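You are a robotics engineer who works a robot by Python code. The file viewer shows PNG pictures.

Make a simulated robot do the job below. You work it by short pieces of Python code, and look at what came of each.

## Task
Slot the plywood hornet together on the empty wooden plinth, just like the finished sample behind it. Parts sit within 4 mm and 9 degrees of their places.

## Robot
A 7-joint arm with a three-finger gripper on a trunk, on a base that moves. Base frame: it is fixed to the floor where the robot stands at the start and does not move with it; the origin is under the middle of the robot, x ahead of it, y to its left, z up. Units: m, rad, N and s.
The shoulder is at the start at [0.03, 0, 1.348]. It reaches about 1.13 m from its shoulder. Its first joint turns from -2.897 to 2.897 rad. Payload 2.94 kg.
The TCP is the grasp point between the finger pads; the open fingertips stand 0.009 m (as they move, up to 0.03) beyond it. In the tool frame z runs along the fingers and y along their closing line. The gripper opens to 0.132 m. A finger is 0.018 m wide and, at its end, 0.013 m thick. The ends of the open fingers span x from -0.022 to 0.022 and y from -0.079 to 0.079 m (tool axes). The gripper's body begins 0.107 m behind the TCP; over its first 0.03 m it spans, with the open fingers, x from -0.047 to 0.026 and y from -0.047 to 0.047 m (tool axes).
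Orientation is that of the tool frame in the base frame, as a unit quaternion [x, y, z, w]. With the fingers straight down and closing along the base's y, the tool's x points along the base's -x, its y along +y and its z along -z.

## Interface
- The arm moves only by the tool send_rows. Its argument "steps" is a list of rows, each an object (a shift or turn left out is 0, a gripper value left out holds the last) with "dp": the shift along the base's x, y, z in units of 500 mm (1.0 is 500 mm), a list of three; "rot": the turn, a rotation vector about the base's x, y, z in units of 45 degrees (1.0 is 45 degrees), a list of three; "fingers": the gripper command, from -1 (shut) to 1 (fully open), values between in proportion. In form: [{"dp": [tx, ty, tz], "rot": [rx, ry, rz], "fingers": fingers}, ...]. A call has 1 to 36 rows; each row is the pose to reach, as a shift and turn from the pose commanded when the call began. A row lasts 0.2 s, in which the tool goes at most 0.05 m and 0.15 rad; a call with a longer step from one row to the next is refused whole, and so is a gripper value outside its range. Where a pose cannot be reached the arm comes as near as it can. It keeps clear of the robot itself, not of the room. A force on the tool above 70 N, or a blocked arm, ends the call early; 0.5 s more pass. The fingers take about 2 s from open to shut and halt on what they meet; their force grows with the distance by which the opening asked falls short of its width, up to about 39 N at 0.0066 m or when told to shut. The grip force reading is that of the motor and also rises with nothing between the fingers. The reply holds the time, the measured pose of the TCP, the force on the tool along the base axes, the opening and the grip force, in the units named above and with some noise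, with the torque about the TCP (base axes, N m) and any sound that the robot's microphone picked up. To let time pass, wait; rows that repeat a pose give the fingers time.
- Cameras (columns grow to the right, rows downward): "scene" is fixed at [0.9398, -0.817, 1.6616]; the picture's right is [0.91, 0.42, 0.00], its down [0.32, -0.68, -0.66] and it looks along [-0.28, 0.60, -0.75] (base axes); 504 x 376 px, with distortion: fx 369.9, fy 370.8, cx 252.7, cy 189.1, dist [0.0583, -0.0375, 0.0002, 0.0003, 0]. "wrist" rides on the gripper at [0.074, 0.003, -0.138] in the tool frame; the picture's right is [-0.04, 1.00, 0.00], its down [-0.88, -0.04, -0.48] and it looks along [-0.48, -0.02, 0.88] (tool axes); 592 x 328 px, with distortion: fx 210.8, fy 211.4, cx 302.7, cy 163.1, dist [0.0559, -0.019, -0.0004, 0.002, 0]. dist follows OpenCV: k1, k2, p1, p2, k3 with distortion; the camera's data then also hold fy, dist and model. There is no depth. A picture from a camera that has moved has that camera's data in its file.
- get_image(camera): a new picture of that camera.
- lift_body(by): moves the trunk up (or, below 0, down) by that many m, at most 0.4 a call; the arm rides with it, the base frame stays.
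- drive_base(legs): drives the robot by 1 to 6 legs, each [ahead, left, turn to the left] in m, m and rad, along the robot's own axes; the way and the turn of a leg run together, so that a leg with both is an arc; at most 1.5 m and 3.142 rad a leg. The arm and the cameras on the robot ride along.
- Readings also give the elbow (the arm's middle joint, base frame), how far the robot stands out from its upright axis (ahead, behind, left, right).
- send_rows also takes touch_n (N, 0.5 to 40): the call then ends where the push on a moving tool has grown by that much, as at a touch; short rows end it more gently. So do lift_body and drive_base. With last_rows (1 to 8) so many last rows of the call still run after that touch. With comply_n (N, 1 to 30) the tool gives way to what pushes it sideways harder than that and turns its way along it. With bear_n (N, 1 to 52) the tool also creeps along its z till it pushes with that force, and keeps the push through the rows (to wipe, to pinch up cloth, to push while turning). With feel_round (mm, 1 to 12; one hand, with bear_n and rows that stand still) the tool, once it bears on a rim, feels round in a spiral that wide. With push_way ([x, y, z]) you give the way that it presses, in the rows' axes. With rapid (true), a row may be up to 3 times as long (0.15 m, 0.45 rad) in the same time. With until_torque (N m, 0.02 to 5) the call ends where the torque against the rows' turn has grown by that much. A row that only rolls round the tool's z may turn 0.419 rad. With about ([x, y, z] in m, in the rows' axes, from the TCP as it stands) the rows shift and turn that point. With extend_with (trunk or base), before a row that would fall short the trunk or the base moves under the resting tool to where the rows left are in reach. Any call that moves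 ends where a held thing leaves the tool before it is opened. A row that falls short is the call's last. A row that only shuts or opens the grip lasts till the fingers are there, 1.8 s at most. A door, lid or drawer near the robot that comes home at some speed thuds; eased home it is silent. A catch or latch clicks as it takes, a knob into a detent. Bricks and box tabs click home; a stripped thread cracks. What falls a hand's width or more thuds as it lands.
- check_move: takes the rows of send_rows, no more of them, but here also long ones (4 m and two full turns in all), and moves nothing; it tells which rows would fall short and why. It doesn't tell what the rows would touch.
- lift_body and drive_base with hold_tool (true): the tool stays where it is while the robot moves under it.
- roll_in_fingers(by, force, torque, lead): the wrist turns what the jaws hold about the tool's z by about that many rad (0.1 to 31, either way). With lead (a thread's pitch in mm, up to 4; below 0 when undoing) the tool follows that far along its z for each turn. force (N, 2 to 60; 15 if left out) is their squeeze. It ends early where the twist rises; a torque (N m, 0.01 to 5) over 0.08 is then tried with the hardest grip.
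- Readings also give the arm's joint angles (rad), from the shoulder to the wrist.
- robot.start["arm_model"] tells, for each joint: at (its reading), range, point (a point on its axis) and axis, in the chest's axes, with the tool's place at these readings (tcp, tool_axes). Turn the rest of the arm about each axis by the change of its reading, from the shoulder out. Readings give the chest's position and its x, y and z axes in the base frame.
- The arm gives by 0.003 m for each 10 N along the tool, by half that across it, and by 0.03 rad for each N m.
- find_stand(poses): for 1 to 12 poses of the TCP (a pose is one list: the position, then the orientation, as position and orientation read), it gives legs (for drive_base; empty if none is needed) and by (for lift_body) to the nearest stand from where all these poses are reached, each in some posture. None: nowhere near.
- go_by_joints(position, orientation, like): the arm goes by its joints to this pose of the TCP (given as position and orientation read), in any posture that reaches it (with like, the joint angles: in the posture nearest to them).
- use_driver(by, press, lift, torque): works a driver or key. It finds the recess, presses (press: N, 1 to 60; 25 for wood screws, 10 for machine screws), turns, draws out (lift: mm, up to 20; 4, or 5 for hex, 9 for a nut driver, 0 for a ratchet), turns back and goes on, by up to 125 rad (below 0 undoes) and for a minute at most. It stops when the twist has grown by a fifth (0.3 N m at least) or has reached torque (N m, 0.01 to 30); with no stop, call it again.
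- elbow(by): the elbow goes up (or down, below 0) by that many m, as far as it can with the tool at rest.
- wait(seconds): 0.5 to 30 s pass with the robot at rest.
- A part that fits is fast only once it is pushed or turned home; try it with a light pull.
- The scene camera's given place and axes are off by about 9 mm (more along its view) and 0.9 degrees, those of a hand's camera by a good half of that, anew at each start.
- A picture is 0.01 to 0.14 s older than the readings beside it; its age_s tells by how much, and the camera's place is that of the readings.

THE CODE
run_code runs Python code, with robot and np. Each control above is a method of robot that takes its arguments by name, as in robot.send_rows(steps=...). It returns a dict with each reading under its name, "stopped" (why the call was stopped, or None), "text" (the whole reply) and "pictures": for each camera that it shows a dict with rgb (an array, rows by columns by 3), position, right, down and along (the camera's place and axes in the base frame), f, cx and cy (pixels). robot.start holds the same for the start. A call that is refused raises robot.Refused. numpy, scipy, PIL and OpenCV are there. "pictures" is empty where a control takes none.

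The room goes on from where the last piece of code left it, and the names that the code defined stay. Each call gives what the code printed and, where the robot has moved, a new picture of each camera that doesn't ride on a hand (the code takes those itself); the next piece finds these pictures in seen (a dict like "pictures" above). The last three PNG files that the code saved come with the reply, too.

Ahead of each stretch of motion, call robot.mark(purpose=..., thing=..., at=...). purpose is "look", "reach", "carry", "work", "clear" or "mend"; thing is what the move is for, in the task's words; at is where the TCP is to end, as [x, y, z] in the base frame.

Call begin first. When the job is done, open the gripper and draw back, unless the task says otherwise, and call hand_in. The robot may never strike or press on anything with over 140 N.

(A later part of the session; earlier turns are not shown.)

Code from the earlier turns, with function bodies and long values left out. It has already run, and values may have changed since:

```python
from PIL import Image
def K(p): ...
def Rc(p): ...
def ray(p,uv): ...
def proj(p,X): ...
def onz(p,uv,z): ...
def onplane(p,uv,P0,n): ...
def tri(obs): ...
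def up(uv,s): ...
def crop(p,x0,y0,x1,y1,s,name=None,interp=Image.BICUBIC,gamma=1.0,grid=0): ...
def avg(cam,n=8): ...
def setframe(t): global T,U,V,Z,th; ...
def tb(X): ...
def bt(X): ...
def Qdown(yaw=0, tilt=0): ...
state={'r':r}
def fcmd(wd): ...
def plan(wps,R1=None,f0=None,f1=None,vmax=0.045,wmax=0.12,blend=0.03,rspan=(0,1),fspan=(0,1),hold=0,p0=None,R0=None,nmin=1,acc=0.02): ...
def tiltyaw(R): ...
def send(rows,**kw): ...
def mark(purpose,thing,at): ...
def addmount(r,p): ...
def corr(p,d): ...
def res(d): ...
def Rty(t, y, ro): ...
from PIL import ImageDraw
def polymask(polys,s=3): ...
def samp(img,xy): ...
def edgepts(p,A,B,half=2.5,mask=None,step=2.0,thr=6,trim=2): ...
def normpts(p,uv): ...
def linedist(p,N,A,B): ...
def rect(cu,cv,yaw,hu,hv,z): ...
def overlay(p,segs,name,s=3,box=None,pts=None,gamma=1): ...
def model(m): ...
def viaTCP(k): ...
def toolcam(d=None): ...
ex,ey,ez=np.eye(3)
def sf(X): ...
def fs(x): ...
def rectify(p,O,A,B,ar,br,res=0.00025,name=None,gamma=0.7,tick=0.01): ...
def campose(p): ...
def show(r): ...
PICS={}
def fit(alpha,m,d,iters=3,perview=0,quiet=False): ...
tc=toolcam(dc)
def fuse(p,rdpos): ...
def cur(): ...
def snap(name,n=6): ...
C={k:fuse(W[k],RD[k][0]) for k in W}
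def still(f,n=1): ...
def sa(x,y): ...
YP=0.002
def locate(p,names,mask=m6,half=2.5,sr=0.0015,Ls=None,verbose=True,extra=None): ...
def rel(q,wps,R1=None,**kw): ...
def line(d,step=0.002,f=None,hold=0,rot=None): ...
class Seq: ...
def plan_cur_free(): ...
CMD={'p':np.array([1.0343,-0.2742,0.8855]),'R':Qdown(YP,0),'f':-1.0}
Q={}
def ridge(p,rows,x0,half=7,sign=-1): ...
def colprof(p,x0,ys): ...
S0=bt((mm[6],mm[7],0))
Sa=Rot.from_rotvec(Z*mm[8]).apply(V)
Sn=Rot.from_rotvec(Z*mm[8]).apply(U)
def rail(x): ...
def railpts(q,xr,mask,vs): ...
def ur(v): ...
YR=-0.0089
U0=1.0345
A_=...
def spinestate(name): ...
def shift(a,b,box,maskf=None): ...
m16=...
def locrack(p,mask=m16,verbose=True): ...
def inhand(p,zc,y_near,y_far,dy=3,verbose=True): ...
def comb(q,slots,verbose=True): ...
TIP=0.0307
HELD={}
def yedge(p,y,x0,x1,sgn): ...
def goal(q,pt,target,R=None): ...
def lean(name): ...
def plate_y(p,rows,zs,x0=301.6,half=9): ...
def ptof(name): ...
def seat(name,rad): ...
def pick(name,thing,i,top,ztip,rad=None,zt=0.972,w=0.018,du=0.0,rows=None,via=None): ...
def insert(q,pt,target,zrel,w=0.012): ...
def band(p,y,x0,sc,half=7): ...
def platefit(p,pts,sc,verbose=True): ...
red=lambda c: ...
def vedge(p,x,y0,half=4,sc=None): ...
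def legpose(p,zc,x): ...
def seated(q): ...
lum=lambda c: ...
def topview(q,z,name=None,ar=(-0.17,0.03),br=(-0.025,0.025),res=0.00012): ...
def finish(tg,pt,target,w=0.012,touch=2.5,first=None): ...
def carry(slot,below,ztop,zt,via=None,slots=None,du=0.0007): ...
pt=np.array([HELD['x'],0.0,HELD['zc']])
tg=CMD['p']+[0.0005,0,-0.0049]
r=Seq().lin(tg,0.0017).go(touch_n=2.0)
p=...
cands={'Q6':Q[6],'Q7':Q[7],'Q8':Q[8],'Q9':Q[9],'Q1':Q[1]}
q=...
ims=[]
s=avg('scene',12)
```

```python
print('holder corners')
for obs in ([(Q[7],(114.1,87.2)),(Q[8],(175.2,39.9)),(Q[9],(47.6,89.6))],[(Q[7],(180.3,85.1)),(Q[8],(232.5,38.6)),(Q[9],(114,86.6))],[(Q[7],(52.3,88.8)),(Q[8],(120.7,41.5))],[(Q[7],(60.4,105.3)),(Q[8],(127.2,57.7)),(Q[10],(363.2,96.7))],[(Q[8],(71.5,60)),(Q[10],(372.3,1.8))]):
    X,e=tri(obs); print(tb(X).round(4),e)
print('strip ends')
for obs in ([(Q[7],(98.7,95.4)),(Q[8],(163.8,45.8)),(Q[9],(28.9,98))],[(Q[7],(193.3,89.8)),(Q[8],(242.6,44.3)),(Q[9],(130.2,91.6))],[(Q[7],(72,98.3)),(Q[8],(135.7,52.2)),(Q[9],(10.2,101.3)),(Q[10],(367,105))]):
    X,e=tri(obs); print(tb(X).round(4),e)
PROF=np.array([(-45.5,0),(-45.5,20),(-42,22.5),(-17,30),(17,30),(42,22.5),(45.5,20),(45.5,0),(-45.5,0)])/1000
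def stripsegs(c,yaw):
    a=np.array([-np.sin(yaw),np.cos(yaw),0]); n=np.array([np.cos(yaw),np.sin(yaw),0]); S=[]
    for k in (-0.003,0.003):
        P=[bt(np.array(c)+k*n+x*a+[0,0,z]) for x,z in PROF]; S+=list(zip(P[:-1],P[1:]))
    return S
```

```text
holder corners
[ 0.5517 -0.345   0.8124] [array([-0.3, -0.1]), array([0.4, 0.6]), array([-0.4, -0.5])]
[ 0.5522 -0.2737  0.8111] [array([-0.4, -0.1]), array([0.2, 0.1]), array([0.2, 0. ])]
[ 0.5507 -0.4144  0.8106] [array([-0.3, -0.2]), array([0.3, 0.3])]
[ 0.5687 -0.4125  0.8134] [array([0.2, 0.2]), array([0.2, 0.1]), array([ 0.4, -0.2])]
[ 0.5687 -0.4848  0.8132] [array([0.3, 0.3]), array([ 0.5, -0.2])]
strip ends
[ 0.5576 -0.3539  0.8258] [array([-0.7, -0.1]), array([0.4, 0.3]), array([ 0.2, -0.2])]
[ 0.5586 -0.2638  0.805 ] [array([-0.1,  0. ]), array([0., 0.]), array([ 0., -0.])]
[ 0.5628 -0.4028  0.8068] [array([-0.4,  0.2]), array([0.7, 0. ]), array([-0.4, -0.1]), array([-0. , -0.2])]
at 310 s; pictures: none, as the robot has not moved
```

```python
SA=np.array((0.5610,-0.3088,0.8043)); SB=np.array((0.5598,-0.4480,0.8043))
segs=stripsegs(SA,YR)+stripsegs(SB,YR)
Image.fromarray(np.vstack([np.array(overlay(Q[7],segs,None,8,(0,70,210,120),gamma=0.6)),np.array(overlay(Q[8],segs,None,8,(40,25,250,75),gamma=0.6))])).save('a.png')
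overlay(Q[10],segs,'b.png',5,(340,0,410,210),gamma=0.6)
print(np.round(state['r']['joints'] if 'joints' in state['r'] else [0],2), [k for k in state['r'].keys()])
print(robot.start['arm_model'])
def chk(poses):
    p0=bt(CMD['p']); R0=CMD['R']; rows=[]
    for p,R in poses: rows.append(dict(dp=((bt(p)-p0)/0.5).tolist(),rot=((R*R0.inv()).as_rotvec()/(np.pi/4)).tolist()))
    return robot.check_move(steps=rows)['text']
for sg,S in ((1,SB),(-1,SB),(1,SA),(-1,SA)):
    R=Qdown(YR+sg*np.pi/2,0); R2=Qdown(YP+sg*np.pi/2,0)
    print(sg,S,chk([((1.035,-0.526,0.985),CMD['R']),((0.85,-0.5,0.98),Qdown(sg*0.6,0)),(S+[0,0,0.10],R),(S+[0,0,0.052],R),(S+[0,0,0.12],R),((0.94,-0.445,1.0),R2),((U0+sg*0.0147,-0.445,0.97),R2),((U0+sg*0.0147,-0.445,0.915),R2)]))
```

```text
[0] ['stopped', 'text', 't', 'position', 'orientation', 'ft_force', 'mean force', 'ft_torque', 'grip_width', 'grasp_force', 'joint angles', 'elbow', "joints allow a turn about the tool's z of", 'trunk travel left (down, up)', 'robot x, y, heading', 'stands out', 'chest position', 'chest axes', 'pictures']
{'at': [1.01194, 0.18483, 0.4962, 1.78163, 0.0007, 0.67736, -1.01247], 'range': [[-2.86234, 2.86234], [-1.46608, 2.05949], [-0.45379, 1.65806], [0.03491, 2.56563], [-2.86234, 2.86234], [-2.00713, 2.00713], [-3.00197, 3.00197]], 'point': [[0.027, 0.0027, -0.1769], [0.0266, 0.0031, 0.0011], [0.0478, -0.0312, 0.2211], [0.1392, -0.1776, 0.3692], [0.2005, -0.2756, 0.2929], [0.2946, -0.4256, 0.0751], [0.2948, -0.4258, 0.0051]], 'axis': [[0.0025, -0.0023, -1.0], [0.8479, 0.5302, 0.0009], [0.8479, 0.5302, 0.0009], [0.8479, 0.5302, 0.0009], [0.335, -0.5343, -0.776], [0.8482, 0.5297, 0.0014], [0.0039, -0.0036, -1.0]], 'slides': [False, False, False, False, False, False, False], 'tcp': [0.2956, -0.4265, -0.1929], 'tool_axes': [[-1.0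, 0.0, -0.0039], [0.0, 1.0, -0.0036], [0.0039, -0.0036, -1.0]]}
1 [ 0.5598 -0.448   0.8043] every row is in reach
-1 [ 0.5598 -0.448   0.8043] every row is in reach
1 [ 0.561  -0.3088  0.8043] every row is in reach
-1 [ 0.561  -0.3088  0.8043] every row is in reach
at 310 s; pictures: scene, a.png, b.png
```

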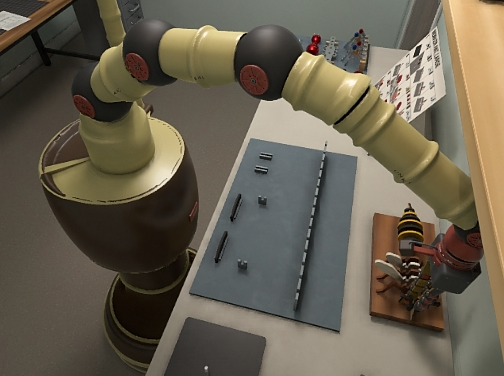

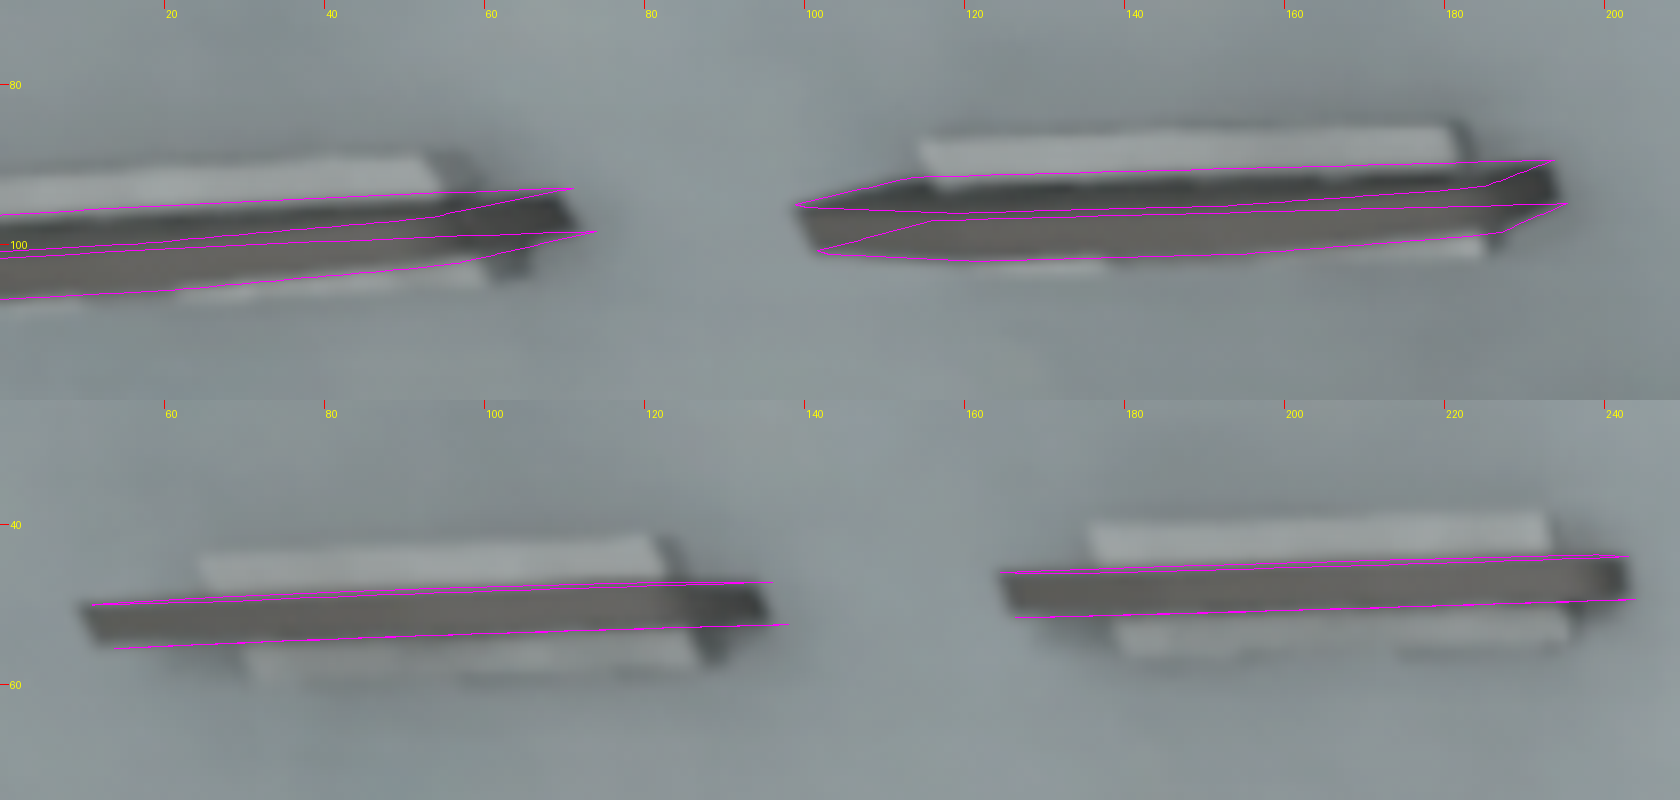

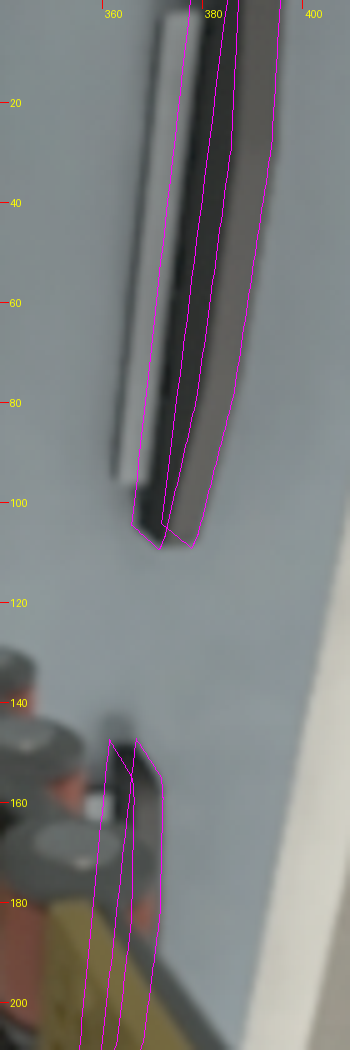

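```python
SA[1]=-0.3092; SB[1]=-0.4491
def stripfit(p,ztop,x0=0.0,verbose=True):
    """strip seen from the hand: ztop is the tool z of its top; gives centre x by either end and y at three places"""
    Pn=np.array([x0+0.045,0,ztop+0.030]); Pf=np.array([x0-0.045,0,ztop+0.0092]); uv=proj(tc,np.array([Pn,Pf]))
    dark=lambda c:-c.sum(1)
    a=vedge(p,uv[0,0],uv[0,1],4.5); b=vedge(p,uv[1,0],uv[1,1],4)
    xn=onplane(tc,(uv[0,0],a),Pn,ez)[0,0]-0.045; xf=onplane(tc,(uv[1,0],b),Pf,ez)[0,0]+0.045
    Y=[]
    for dx,dz in ((0.038,0.006),(0.025,0.002),(-0.036,0.005)):
        P=np.array([x0+dx,0,ztop+dz]); c=proj(tc,P[None])[0]; o=plate_y(p,[c[1]],[P[2]],x0=c[0],half=8)[0]; Y.append((round(c[1]),round(o[0],1),round(o[1],1),round(o[2]*1000,2)))
    if verbose: print('ends at rows %.1f %.1f; centre x by the near end %.2f, far end %.2f'%(a,b,xn*1000,xf*1000),'y',[tuple(map(float,y)) for y in Y])
    return xn,xf,np.array([y[3] for y in Y])/1000
RB=Qdown(YR+np.pi/2,0); near=SB+[0,0,0.030+0.004+TIP]; p0=CMD['p'].copy()
mark('reach','thorax strip',SB+[0,0,0.022+TIP])
Seq().path([(p0[0],p0[1],0.984),(0.86,-0.50,0.985),(0.575,SB[1],0.93),near+[0,0,0.015]],RB,w=0.018,blend=[0.022,0.06,0.04],rspan=(0.2,0.9),fspan=(0.005,0.05)).go()
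Seq().path([near],acc=0.008).go()
p=snap('SB_pre',4); q=locate(p,['T0','T1','T2','T3'],mask=m16)
print(stripfit(p,tb(q['tp'])[2]-0.8343))
overlay(q,stripsegs(SB,YR),'a.png',6,(250,60,355,220),gamma=0.6)
crop(p,0,0,592,328,3,gamma=0.7).save('b.png')
```

```text
t 316.1 tcp [ 561.2 -450.4  885. ] rd-cam [-0.5  2.1  0.4] tyr [ 0.27 89.3  -0.27] F [0.  0.  0.6] T [-0.03  0.03  0.03] w 0.0178 gf 0.0 stop None
t 317.1 tcp [ 560.2 -449.5  869.4] rd-cam [-1.6  1.9  0.6] tyr [ 0.27 89.39 -0.27] F [ 0.6 -0.   0.1] T [-0.04 -0.02 -0.01] w 0.0178 gf 0.1 stop None
loc shift [ 0.49 -0.   -2.72] rot [ 0.02  0.07 -0.02] tcp [ 560.7 -449.5  866.7] [('T0', 32, -0.03), ('T2', 88, -0.01)]
ends at rows 84.2 181.3; centre x by the near end 0.08, far end 0.12 y [(98.0, 298.0, 8.0, -1.87), (115.0, 298.4, 8.1, -2.11), (176.0, 301.4, 6.1, -2.2)]
(np.float64(8.336524875506013e-05), np.float64(0.00012060356810540684), array([-0.0019, -0.0021, -0.0022]))
at 317 s; pictures: scene, a.png, b.png
```

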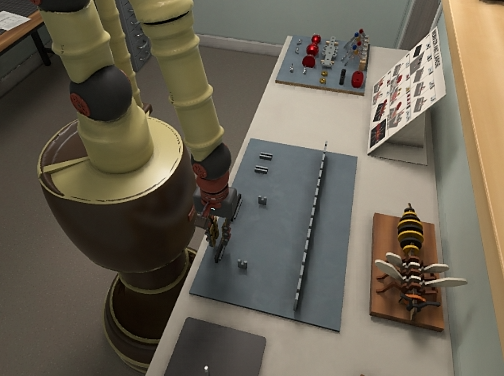

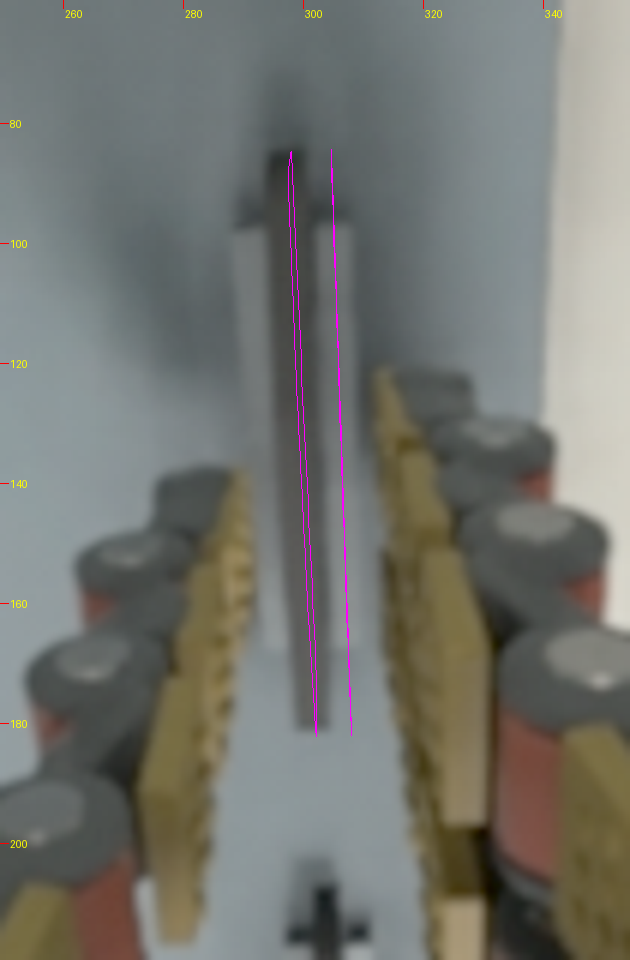

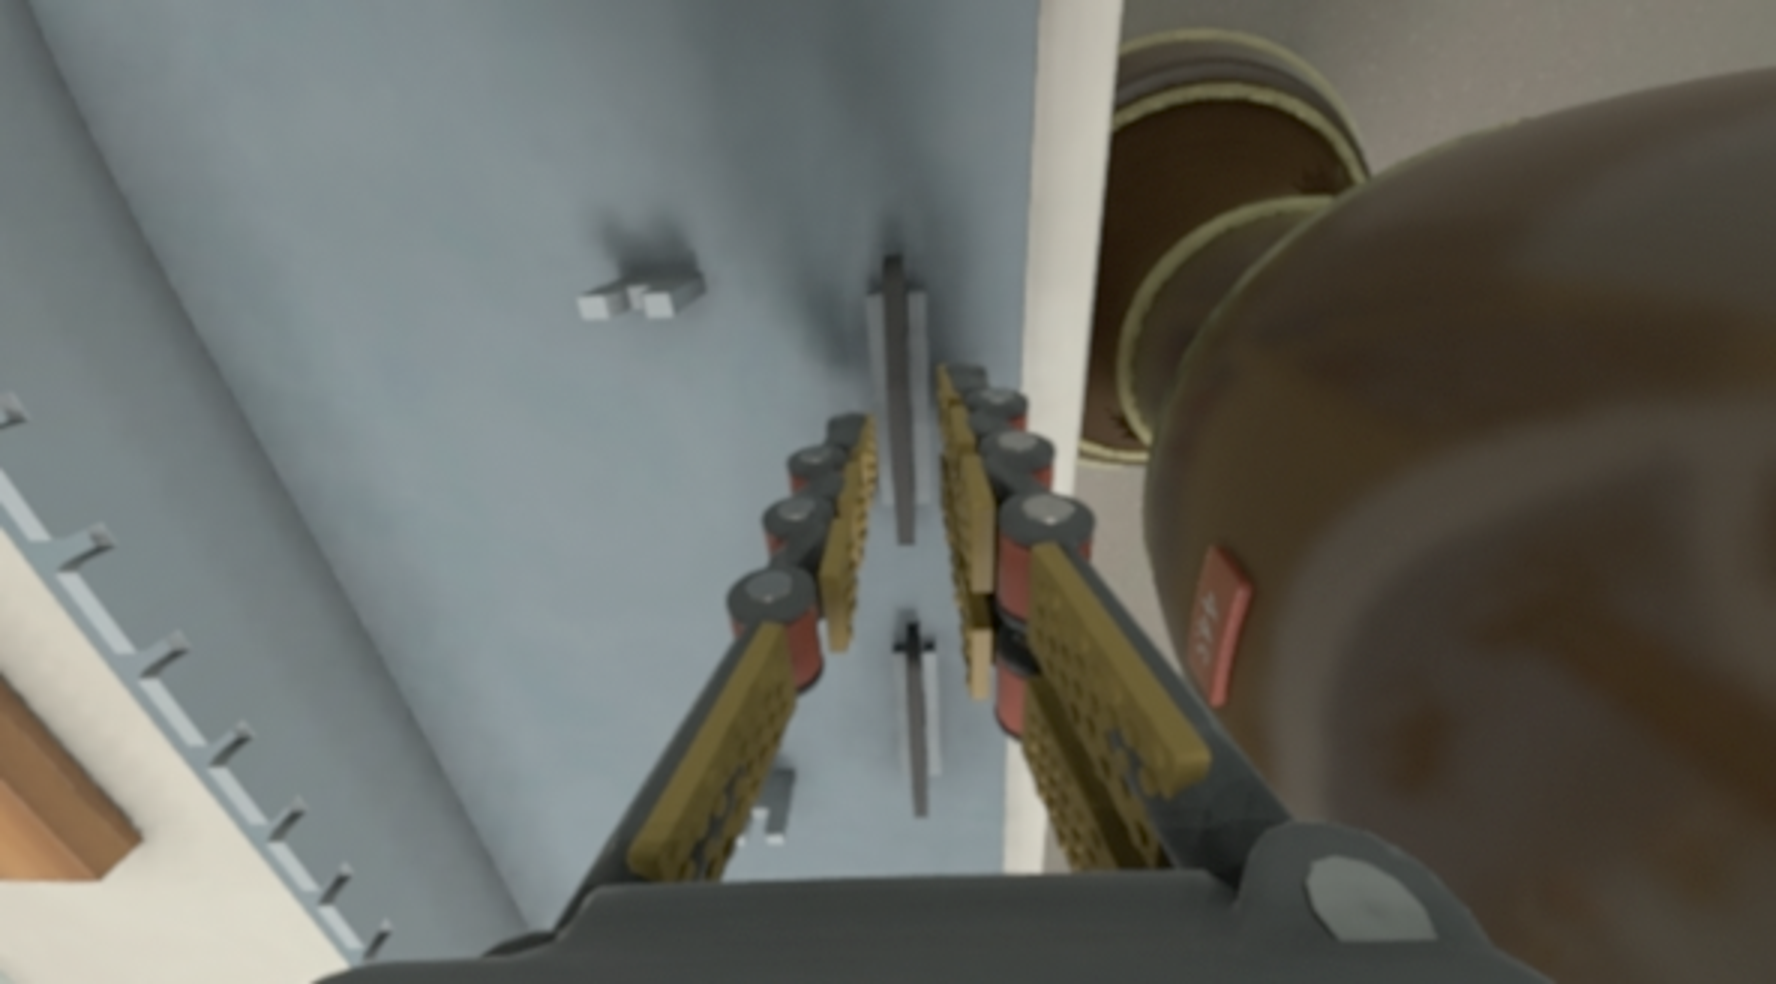

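```python
tg=CMD['p']+[0.0023,0.0,-0.0119]
r=Seq().path([tg],acc=0.006,w=0.013).go()
p=snap('SB_at',4); zt_=tb(np.array(r['position']))[2]-0.001-0.8343; print('ztop',zt_)
xn,xf,Y=stripfit(p,zt_)
if abs(Y.mean())<0.0008:
    r=Seq().grip(0).go(); p=snap('SB_grip',4); zt_=tb(np.array(r['position']))[2]-0.001-0.8343; print(zt_); stripfit(p,zt_)
Image.fromarray(np.hstack([np.array(crop(PICS[n],260,70,345,210,7,gamma=0.6,grid=10)) for n in ('SB_at','SB_grip') if n in PICS])).save('a.png')
```

```text
t 318.0 tcp [ 563.7 -450.4  857.4] rd-cam [-1.1  1.3  0.6] tyr [ 0.09 89.41 -0.09] F [-0.7  0.1 -0.1] T [0.04 0.02 0.01] w 0.0127 gf 0.1 stop None
ztop 0.022699999999999942
ends at rows 86.7 188.4; centre x by the near end -0.56, far end -1.77 y [(100.0, 300.1, 7.1, -0.12), (119.0, 301.6, 8.2, 0.47), (182.0, 304.0, 6.6, 0.19)]
t 319.2 tcp [ 563.8 -450.5  857.1] rd-cam [-1.1  1.3  0.7] tyr [ 0.06 89.41 -0.07] F [-1.4 -0.  -0.8] T [-0.03  0.01  0.  ] w 0.0059 gf 37.9 stop None
    ['mean force: [0.13, 0.25, -0.01]']
0.022499999999999964
ends at rows 87.0 188.9; centre x by the near end -0.80, far end -2.24 y [(101.0, 300.6, 8.3, 0.27), (119.0, 301.4, 8.5, 0.35), (182.0, 304.9, 8.4, 1.03)]
at 319 s; pictures: scene, a.png
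```

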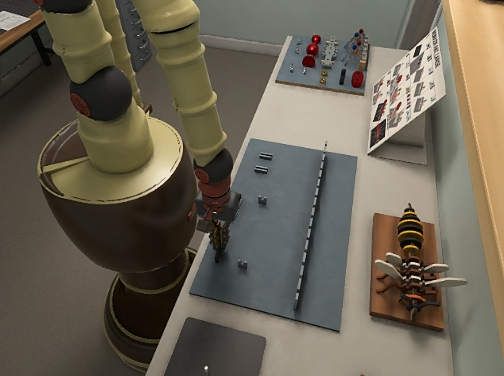

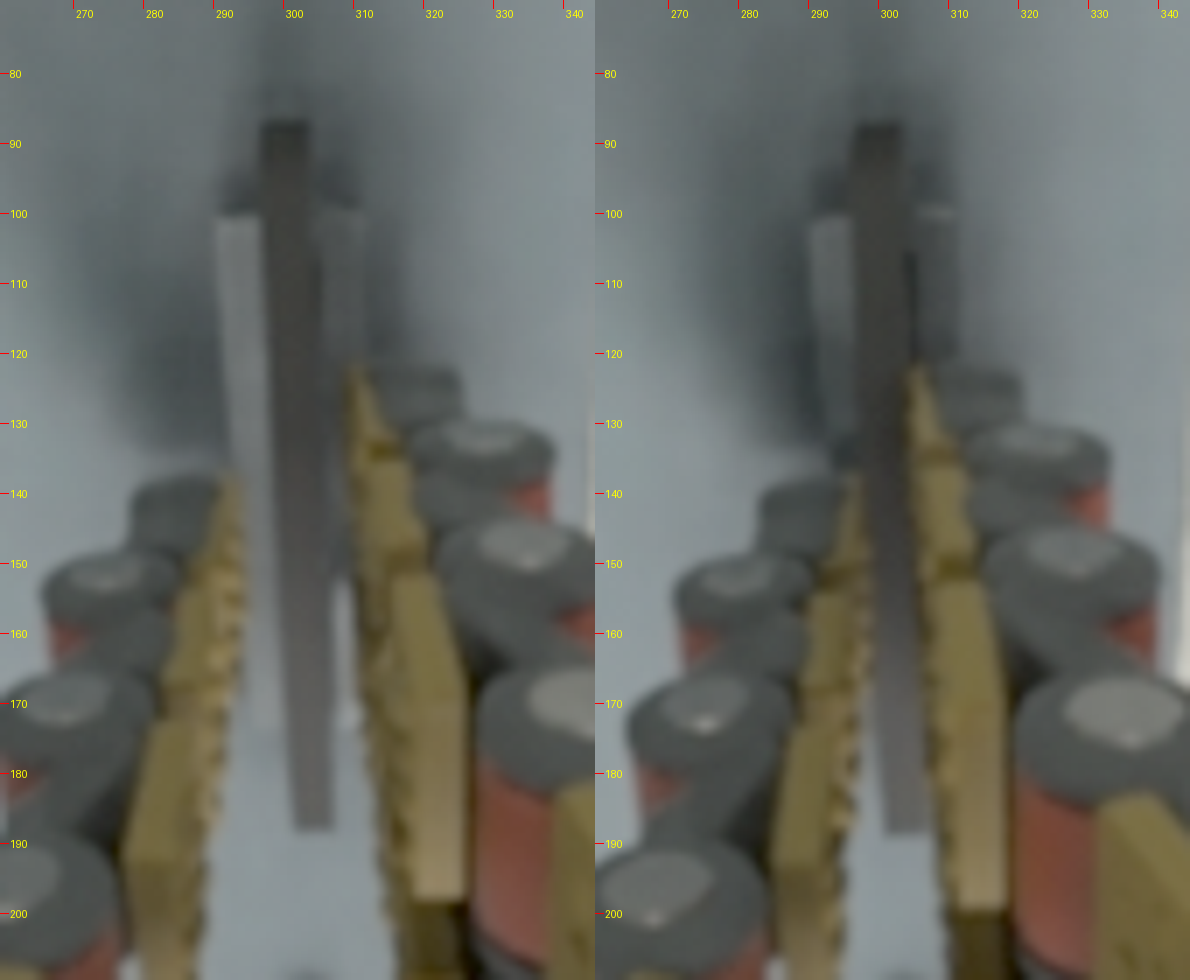

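```python
p=PICS['SB_at']; a=vedge(p,293,100.2,3); b=vedge(p,308.5,173,3)
for zt in (0.0205,0.0215,0.0227):
    print(zt,a,b,'rail ends',(onplane(tc,(293,a),[0,0,zt+0.022],ez)[0,0]*1000).round(2),(onplane(tc,(308.5,b),[0,0,zt+0.022],ez)[0,0]*1000).round(2), np.round(np.array(stripfit(p,zt,verbose=False)[:2])*1000,2))
HELD.update(name='SB',thing='thorax strip',x=-0.0007,zt=0.0215)
NS=0.0147; VS=-0.3844+A_['L2']; RP=Qdown(YP+np.pi/2,0); p0=CMD['p'].copy()
tg=np.array((U0+NS,VS-0.0007,0.8985+0.030+HELD['zt']))
mark('carry','thorax strip to its notches',tg)
Seq().path([(p0[0],p0[1],0.94),(0.80,tg[1],1.0),(0.94,tg[1],1.002),(tg[0]-0.006,tg[1],0.972),tg+[-0.001,0,0.009]],RP,blend=[0.04,0.06,0.04,0.012],acc=0.015,rspan=(0.2,0.9)).go()
Seq().path([tg],acc=0.008,hold=1).go()
p=snap('SB_over'); q=locate(p,['P0','P1','P2','P3']); HELD['q']=q
stripfit(p,HELD['zt'])
crop(p,200,40,400,240,6,gamma=0.6,grid=10).save('a.png'); crop(p,0,0,592,328,3,gamma=0.7).save('b.png')
```

```text
0.0205 100.59999999999981 173.5999999999998 rail ends 35.26 -36.47 [-0.24 -0.12]
0.0215 100.59999999999981 173.5999999999998 rail ends 35.06 -37.08 [-0.4  -0.82]
0.0227 100.59999999999981 173.5999999999998 rail ends 34.81 -37.8 [-0.56 -1.77]
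t 322.9 tcp [1049.6 -445.4  959.9] rd-cam [-0.9  1.4  0.4] tyr [ 0.23 89.87 -0.23] F [-0.3 -0.   0.8] T [-0.01 -0.01 -0.01] w 0.0059 gf 37.6 stop None
t 323.9 tcp [1052.3 -447.4  949.2] rd-cam [-0.7  2.1  0.8] tyr [ 0.21 89.91 -0.21] F [ 0.  -0.3 -0.3] T [ 0.03 -0.02 -0.02] w 0.0059 gf 38.2 stop None
loc shift [-2.76  0.11 -0.27] rot [ 0.07  0.02 -0.01] tcp [1049.5 -447.3  948.9] [('P0', 63, -0.08), ('P1', 10, 0.06), ('P2', 52, -0.13), ('P3', 63, 0.01)]
ends at rows 86.8 190.2; centre x by the near end -0.48, far end -3.06 y [(101.0, 301.3, 8.4, 0.85), (119.0, 301.2, 8.6, 0.23), (182.0, 303.8, 7.5, 0.05)]
at 324 s; pictures: scene, a.png, b.png
```

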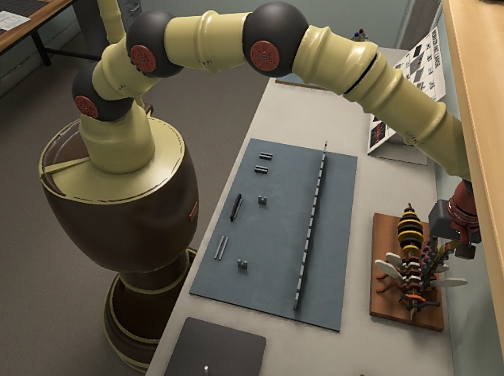

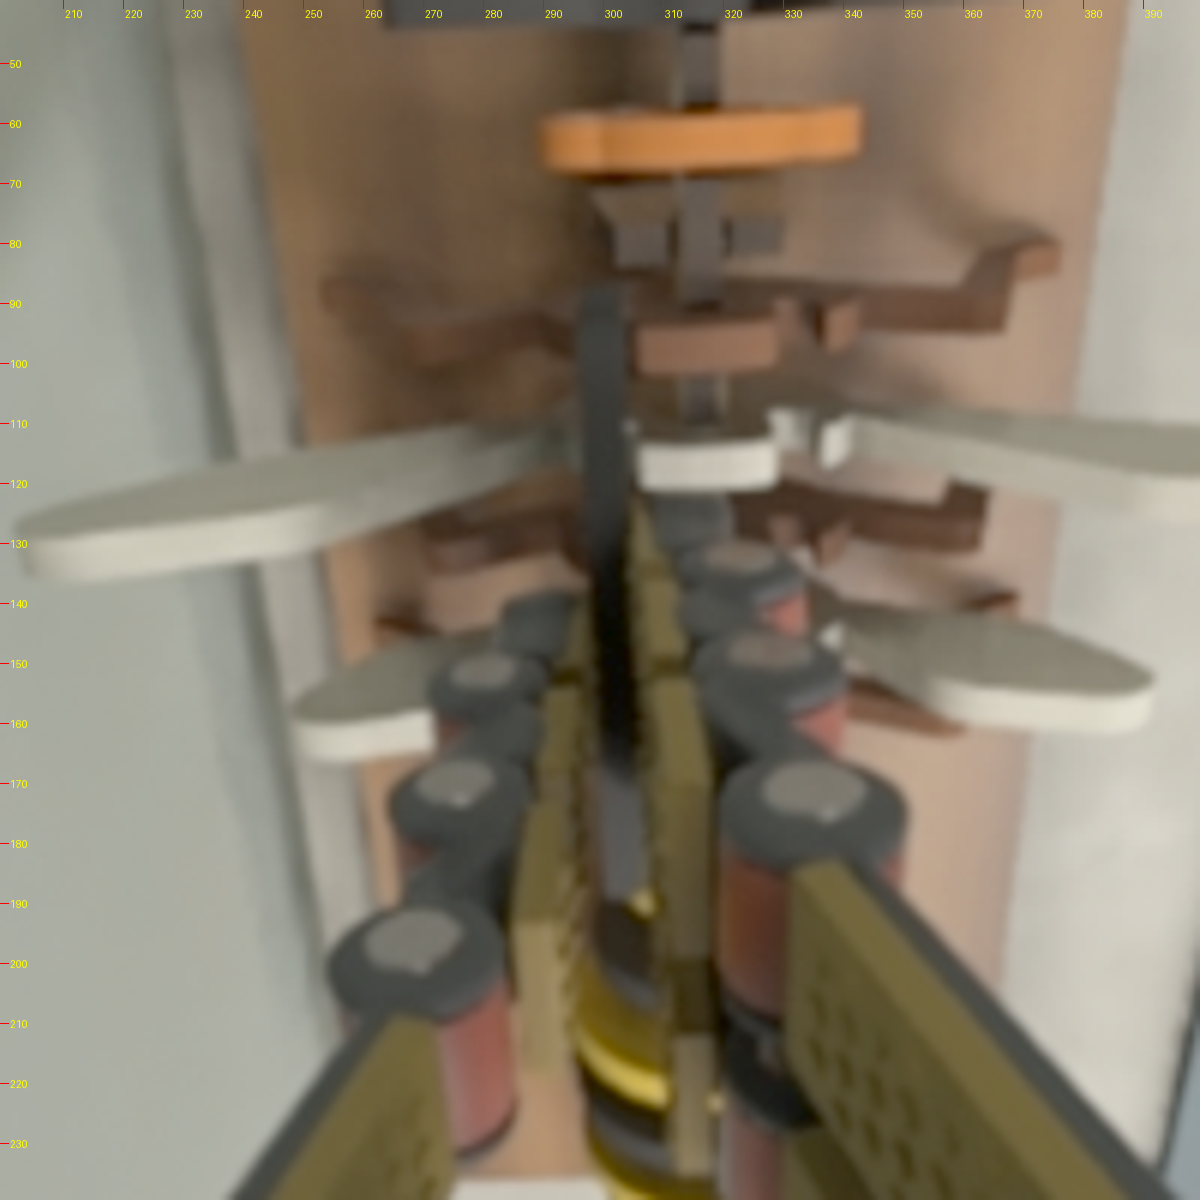

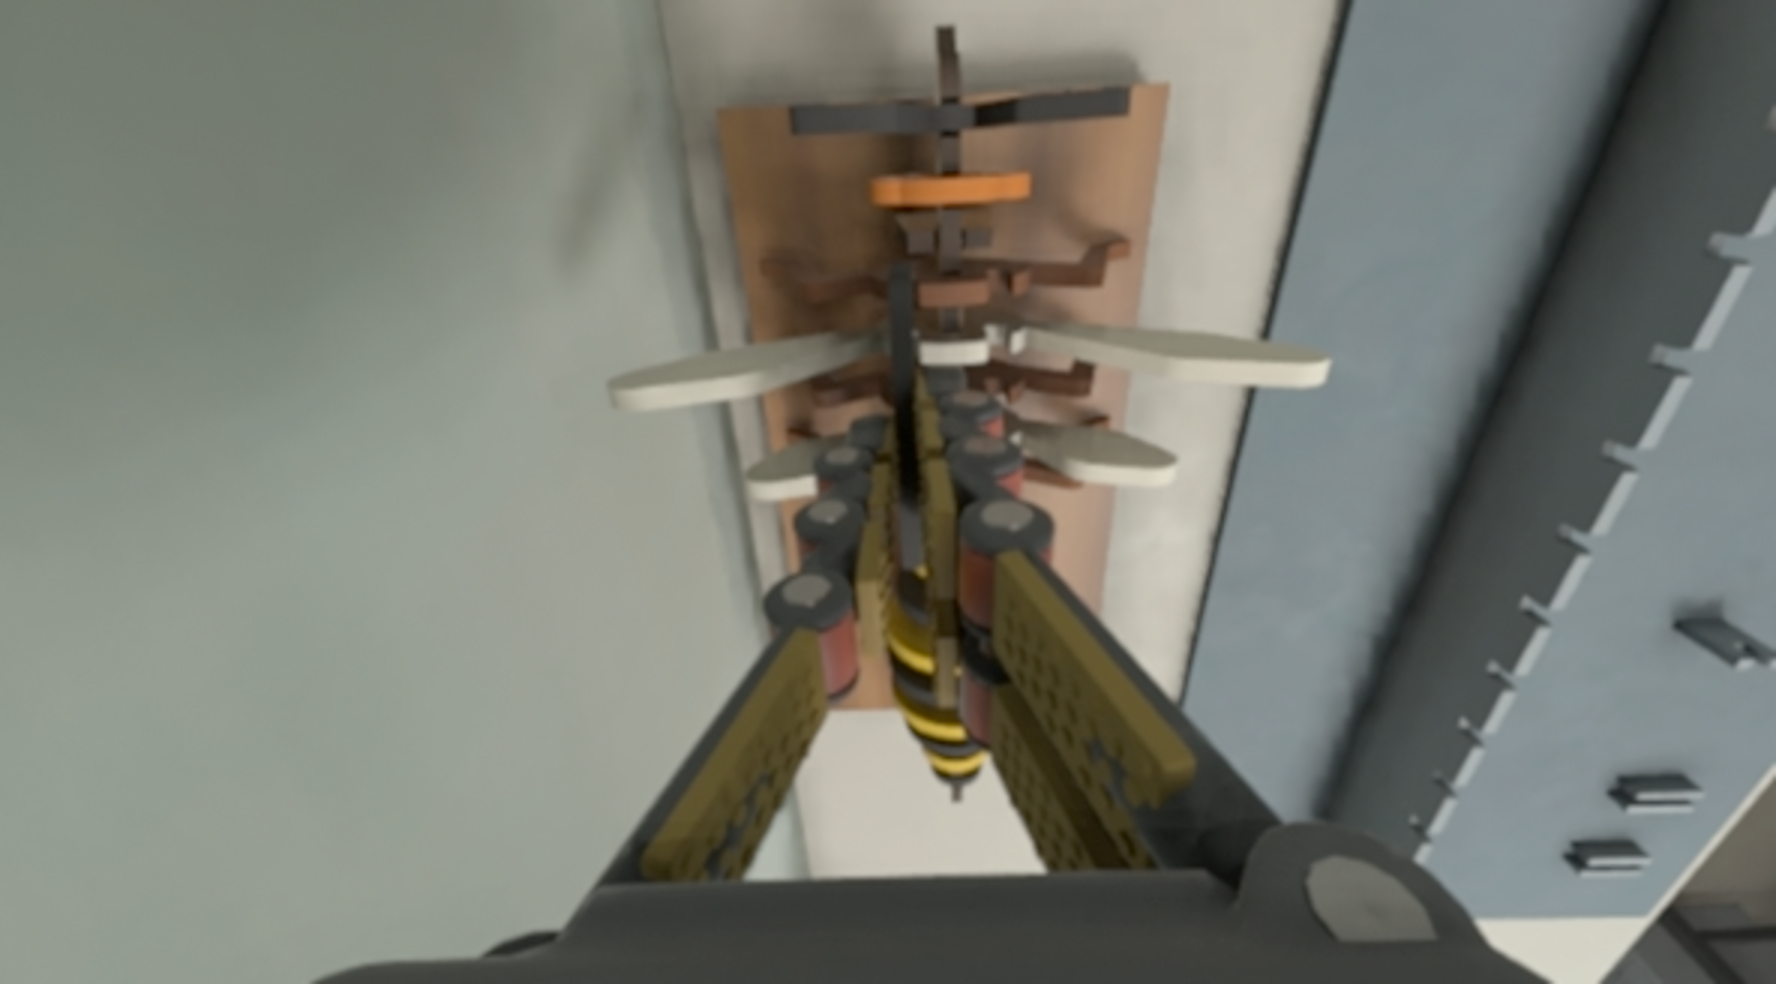

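```python
HELD.update(x=-0.00045,zt=0.0205)
def thor(q,z,res=0.0001):
    im=rectify(q,bt((U0,-0.3844,z)),V,-U,(-0.115,-0.01),(-0.035,0.035),res=res,tick=0.005,gamma=0.6); d=ImageDraw.Draw(im)
    for k in ('L1','FW','L2','HW','L3'):
        for b0,b1 in ([(-0.018,-0.0114),(0.0114,0.018)] if z<0.88 else [(-0.0103,0.0103)]):
            d.rectangle([(A_[k]-0.003+0.115)/res,(0.035-b1)/res,(A_[k]+0.003+0.115)/res,(0.035-b0)/res],outline=(0,255,255))
    return im
q=HELD['q']
Image.fromarray(np.vstack([np.array(thor(q,z)) for z in (0.8748,0.8925)])).save('a.png')
def toolsegs(x,zt,y=0):
    S=[]
    for k in (-0.003,0.003):
        P=[np.array([x+a*45/45.5,y+k,zt+0.030-z]) for a,z in PROF]; S+=list(zip(P[:-1],P[1:]))
    return S
t2=dict(tc); t2['rgb']=PICS['SB_over']['rgb']
Image.fromarray(np.hstack([np.array(overlay(t2,toolsegs(HELD['x'],HELD['zt']),None,10,(280,78,325,200),gamma=0.5)),np.array(crop(t2,280,78,325,200,10,gamma=0.5,grid=10))])).save('b.png')
print('strip bottom centre',tb(q['tp']+q['tR'].apply([HELD['x'],0,HELD['zt']+0.03]))*1000,'axis',tb(q['tR'].apply([1,0,0])),tb(q['tR'].apply([0,0,1])))
```

```text
strip bottom centre [1049.673  -446.858   898.4162] axis [-0.0017 -1.      0.0009] [ 0.0033 -0.0009 -1.    ]
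at 324 s; pictures: a.png, b.png
```

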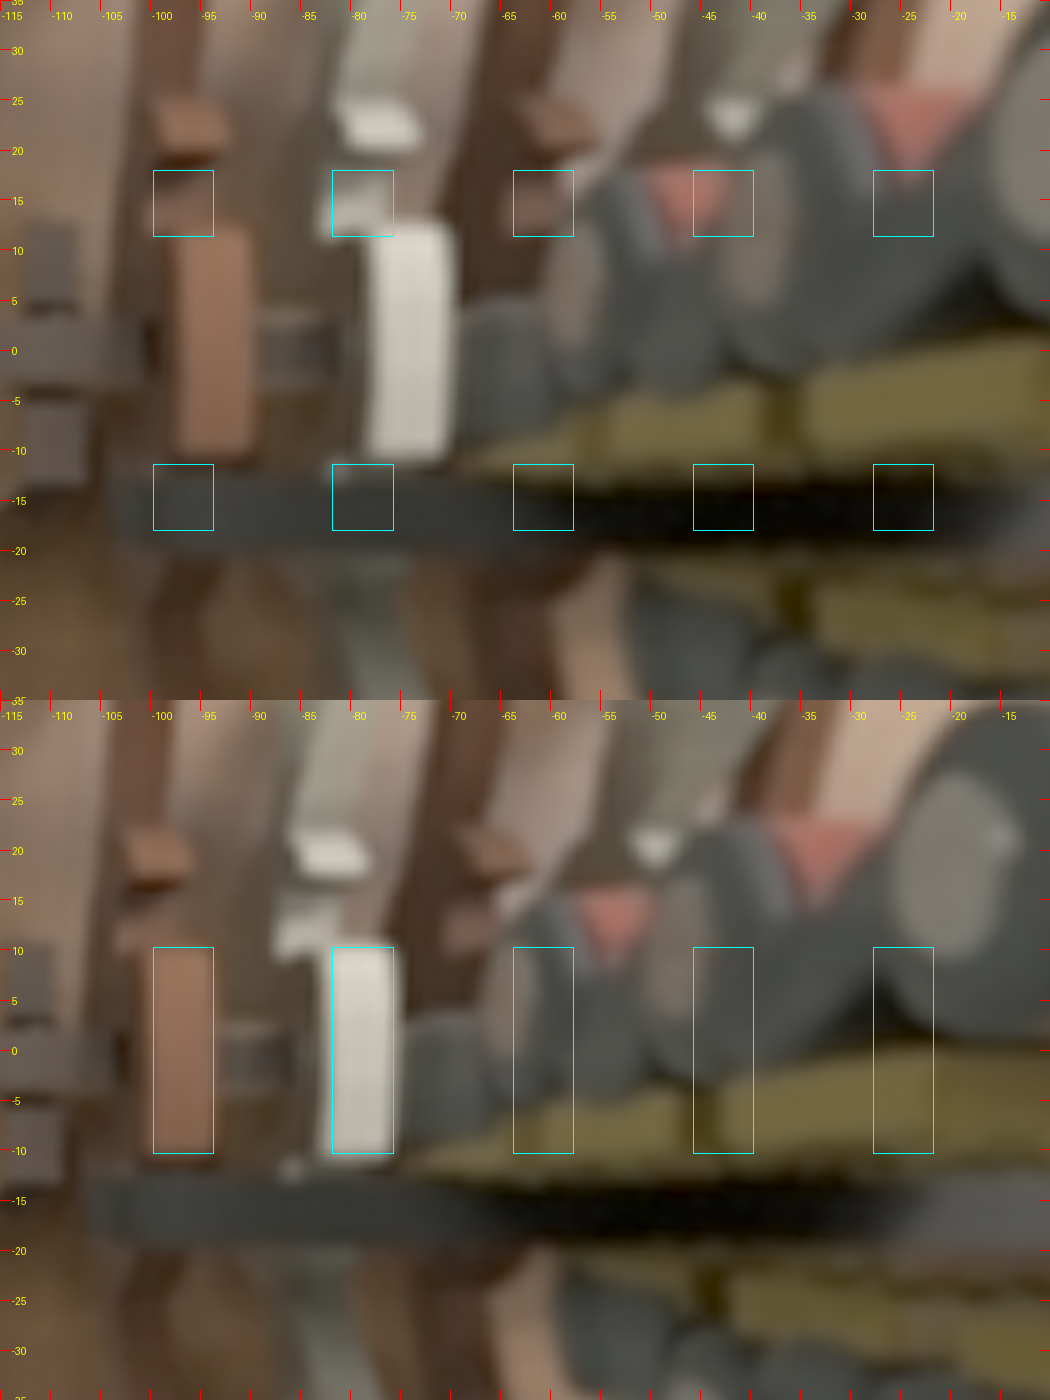

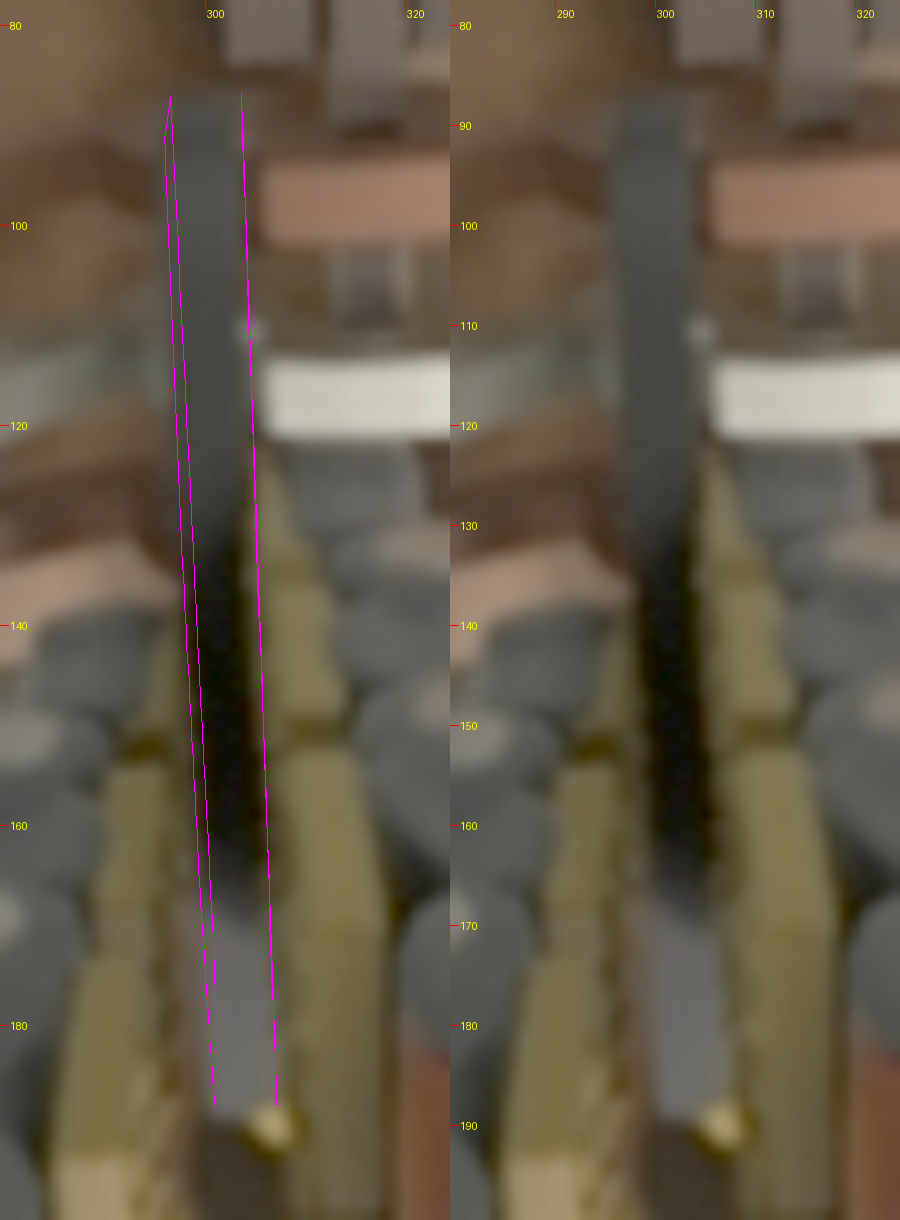

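```python
pt=np.array([HELD['x'],0,HELD['zt']+0.025]); aim=np.array((1.0491,-0.4455))
tg=goal(HELD['q'],pt,(aim[0],aim[1],0.8915)); p0=CMD['p'].copy()
mark('work','thorax strip into its notches',tg+[0,0,-0.012])
r=Seq().lin((tg[0],tg[1],p0[2]-0.002),0.003).lin(tg,0.003).go(touch_n=2.5)
p=snap('SB_low'); q=locate(p,['P0','P1','P2','P3']); HELD['q']=q
print('strip',(tb(q['tp']+q['tR'].apply(pt))*1000).round(1),'aim',aim*1000)
Image.fromarray(np.vstack([np.array(thor(q,z)) for z in (0.8748,0.8930)])).save('a.png')
crop(p,250,60,370,200,8,gamma=0.6,grid=10).save('b.png')
```

```text
t 325.9 tcp [1050.5 -445.2  937.7] rd-cam [-1.4  2.1  0.1] tyr [ 0.13 89.9  -0.13] F [ 0.2  0.1 -0.1] T [-0.03 -0.   -0.01] w 0.0059 gf 38.3 stop None
loc shift [-2.29  0.26 -1.02] rot [ 0.05  0.02 -0.03] tcp [1048.2 -445.   936.7] [('P0', 66, -0.05), ('P1', 10, 0.05), ('P2', 48, -0.06), ('P3', 71, 0.09)]
strip [1048.3 -444.5  891.2] aim [1049.1 -445.5]
at 326 s; pictures: scene, a.png, b.png
```

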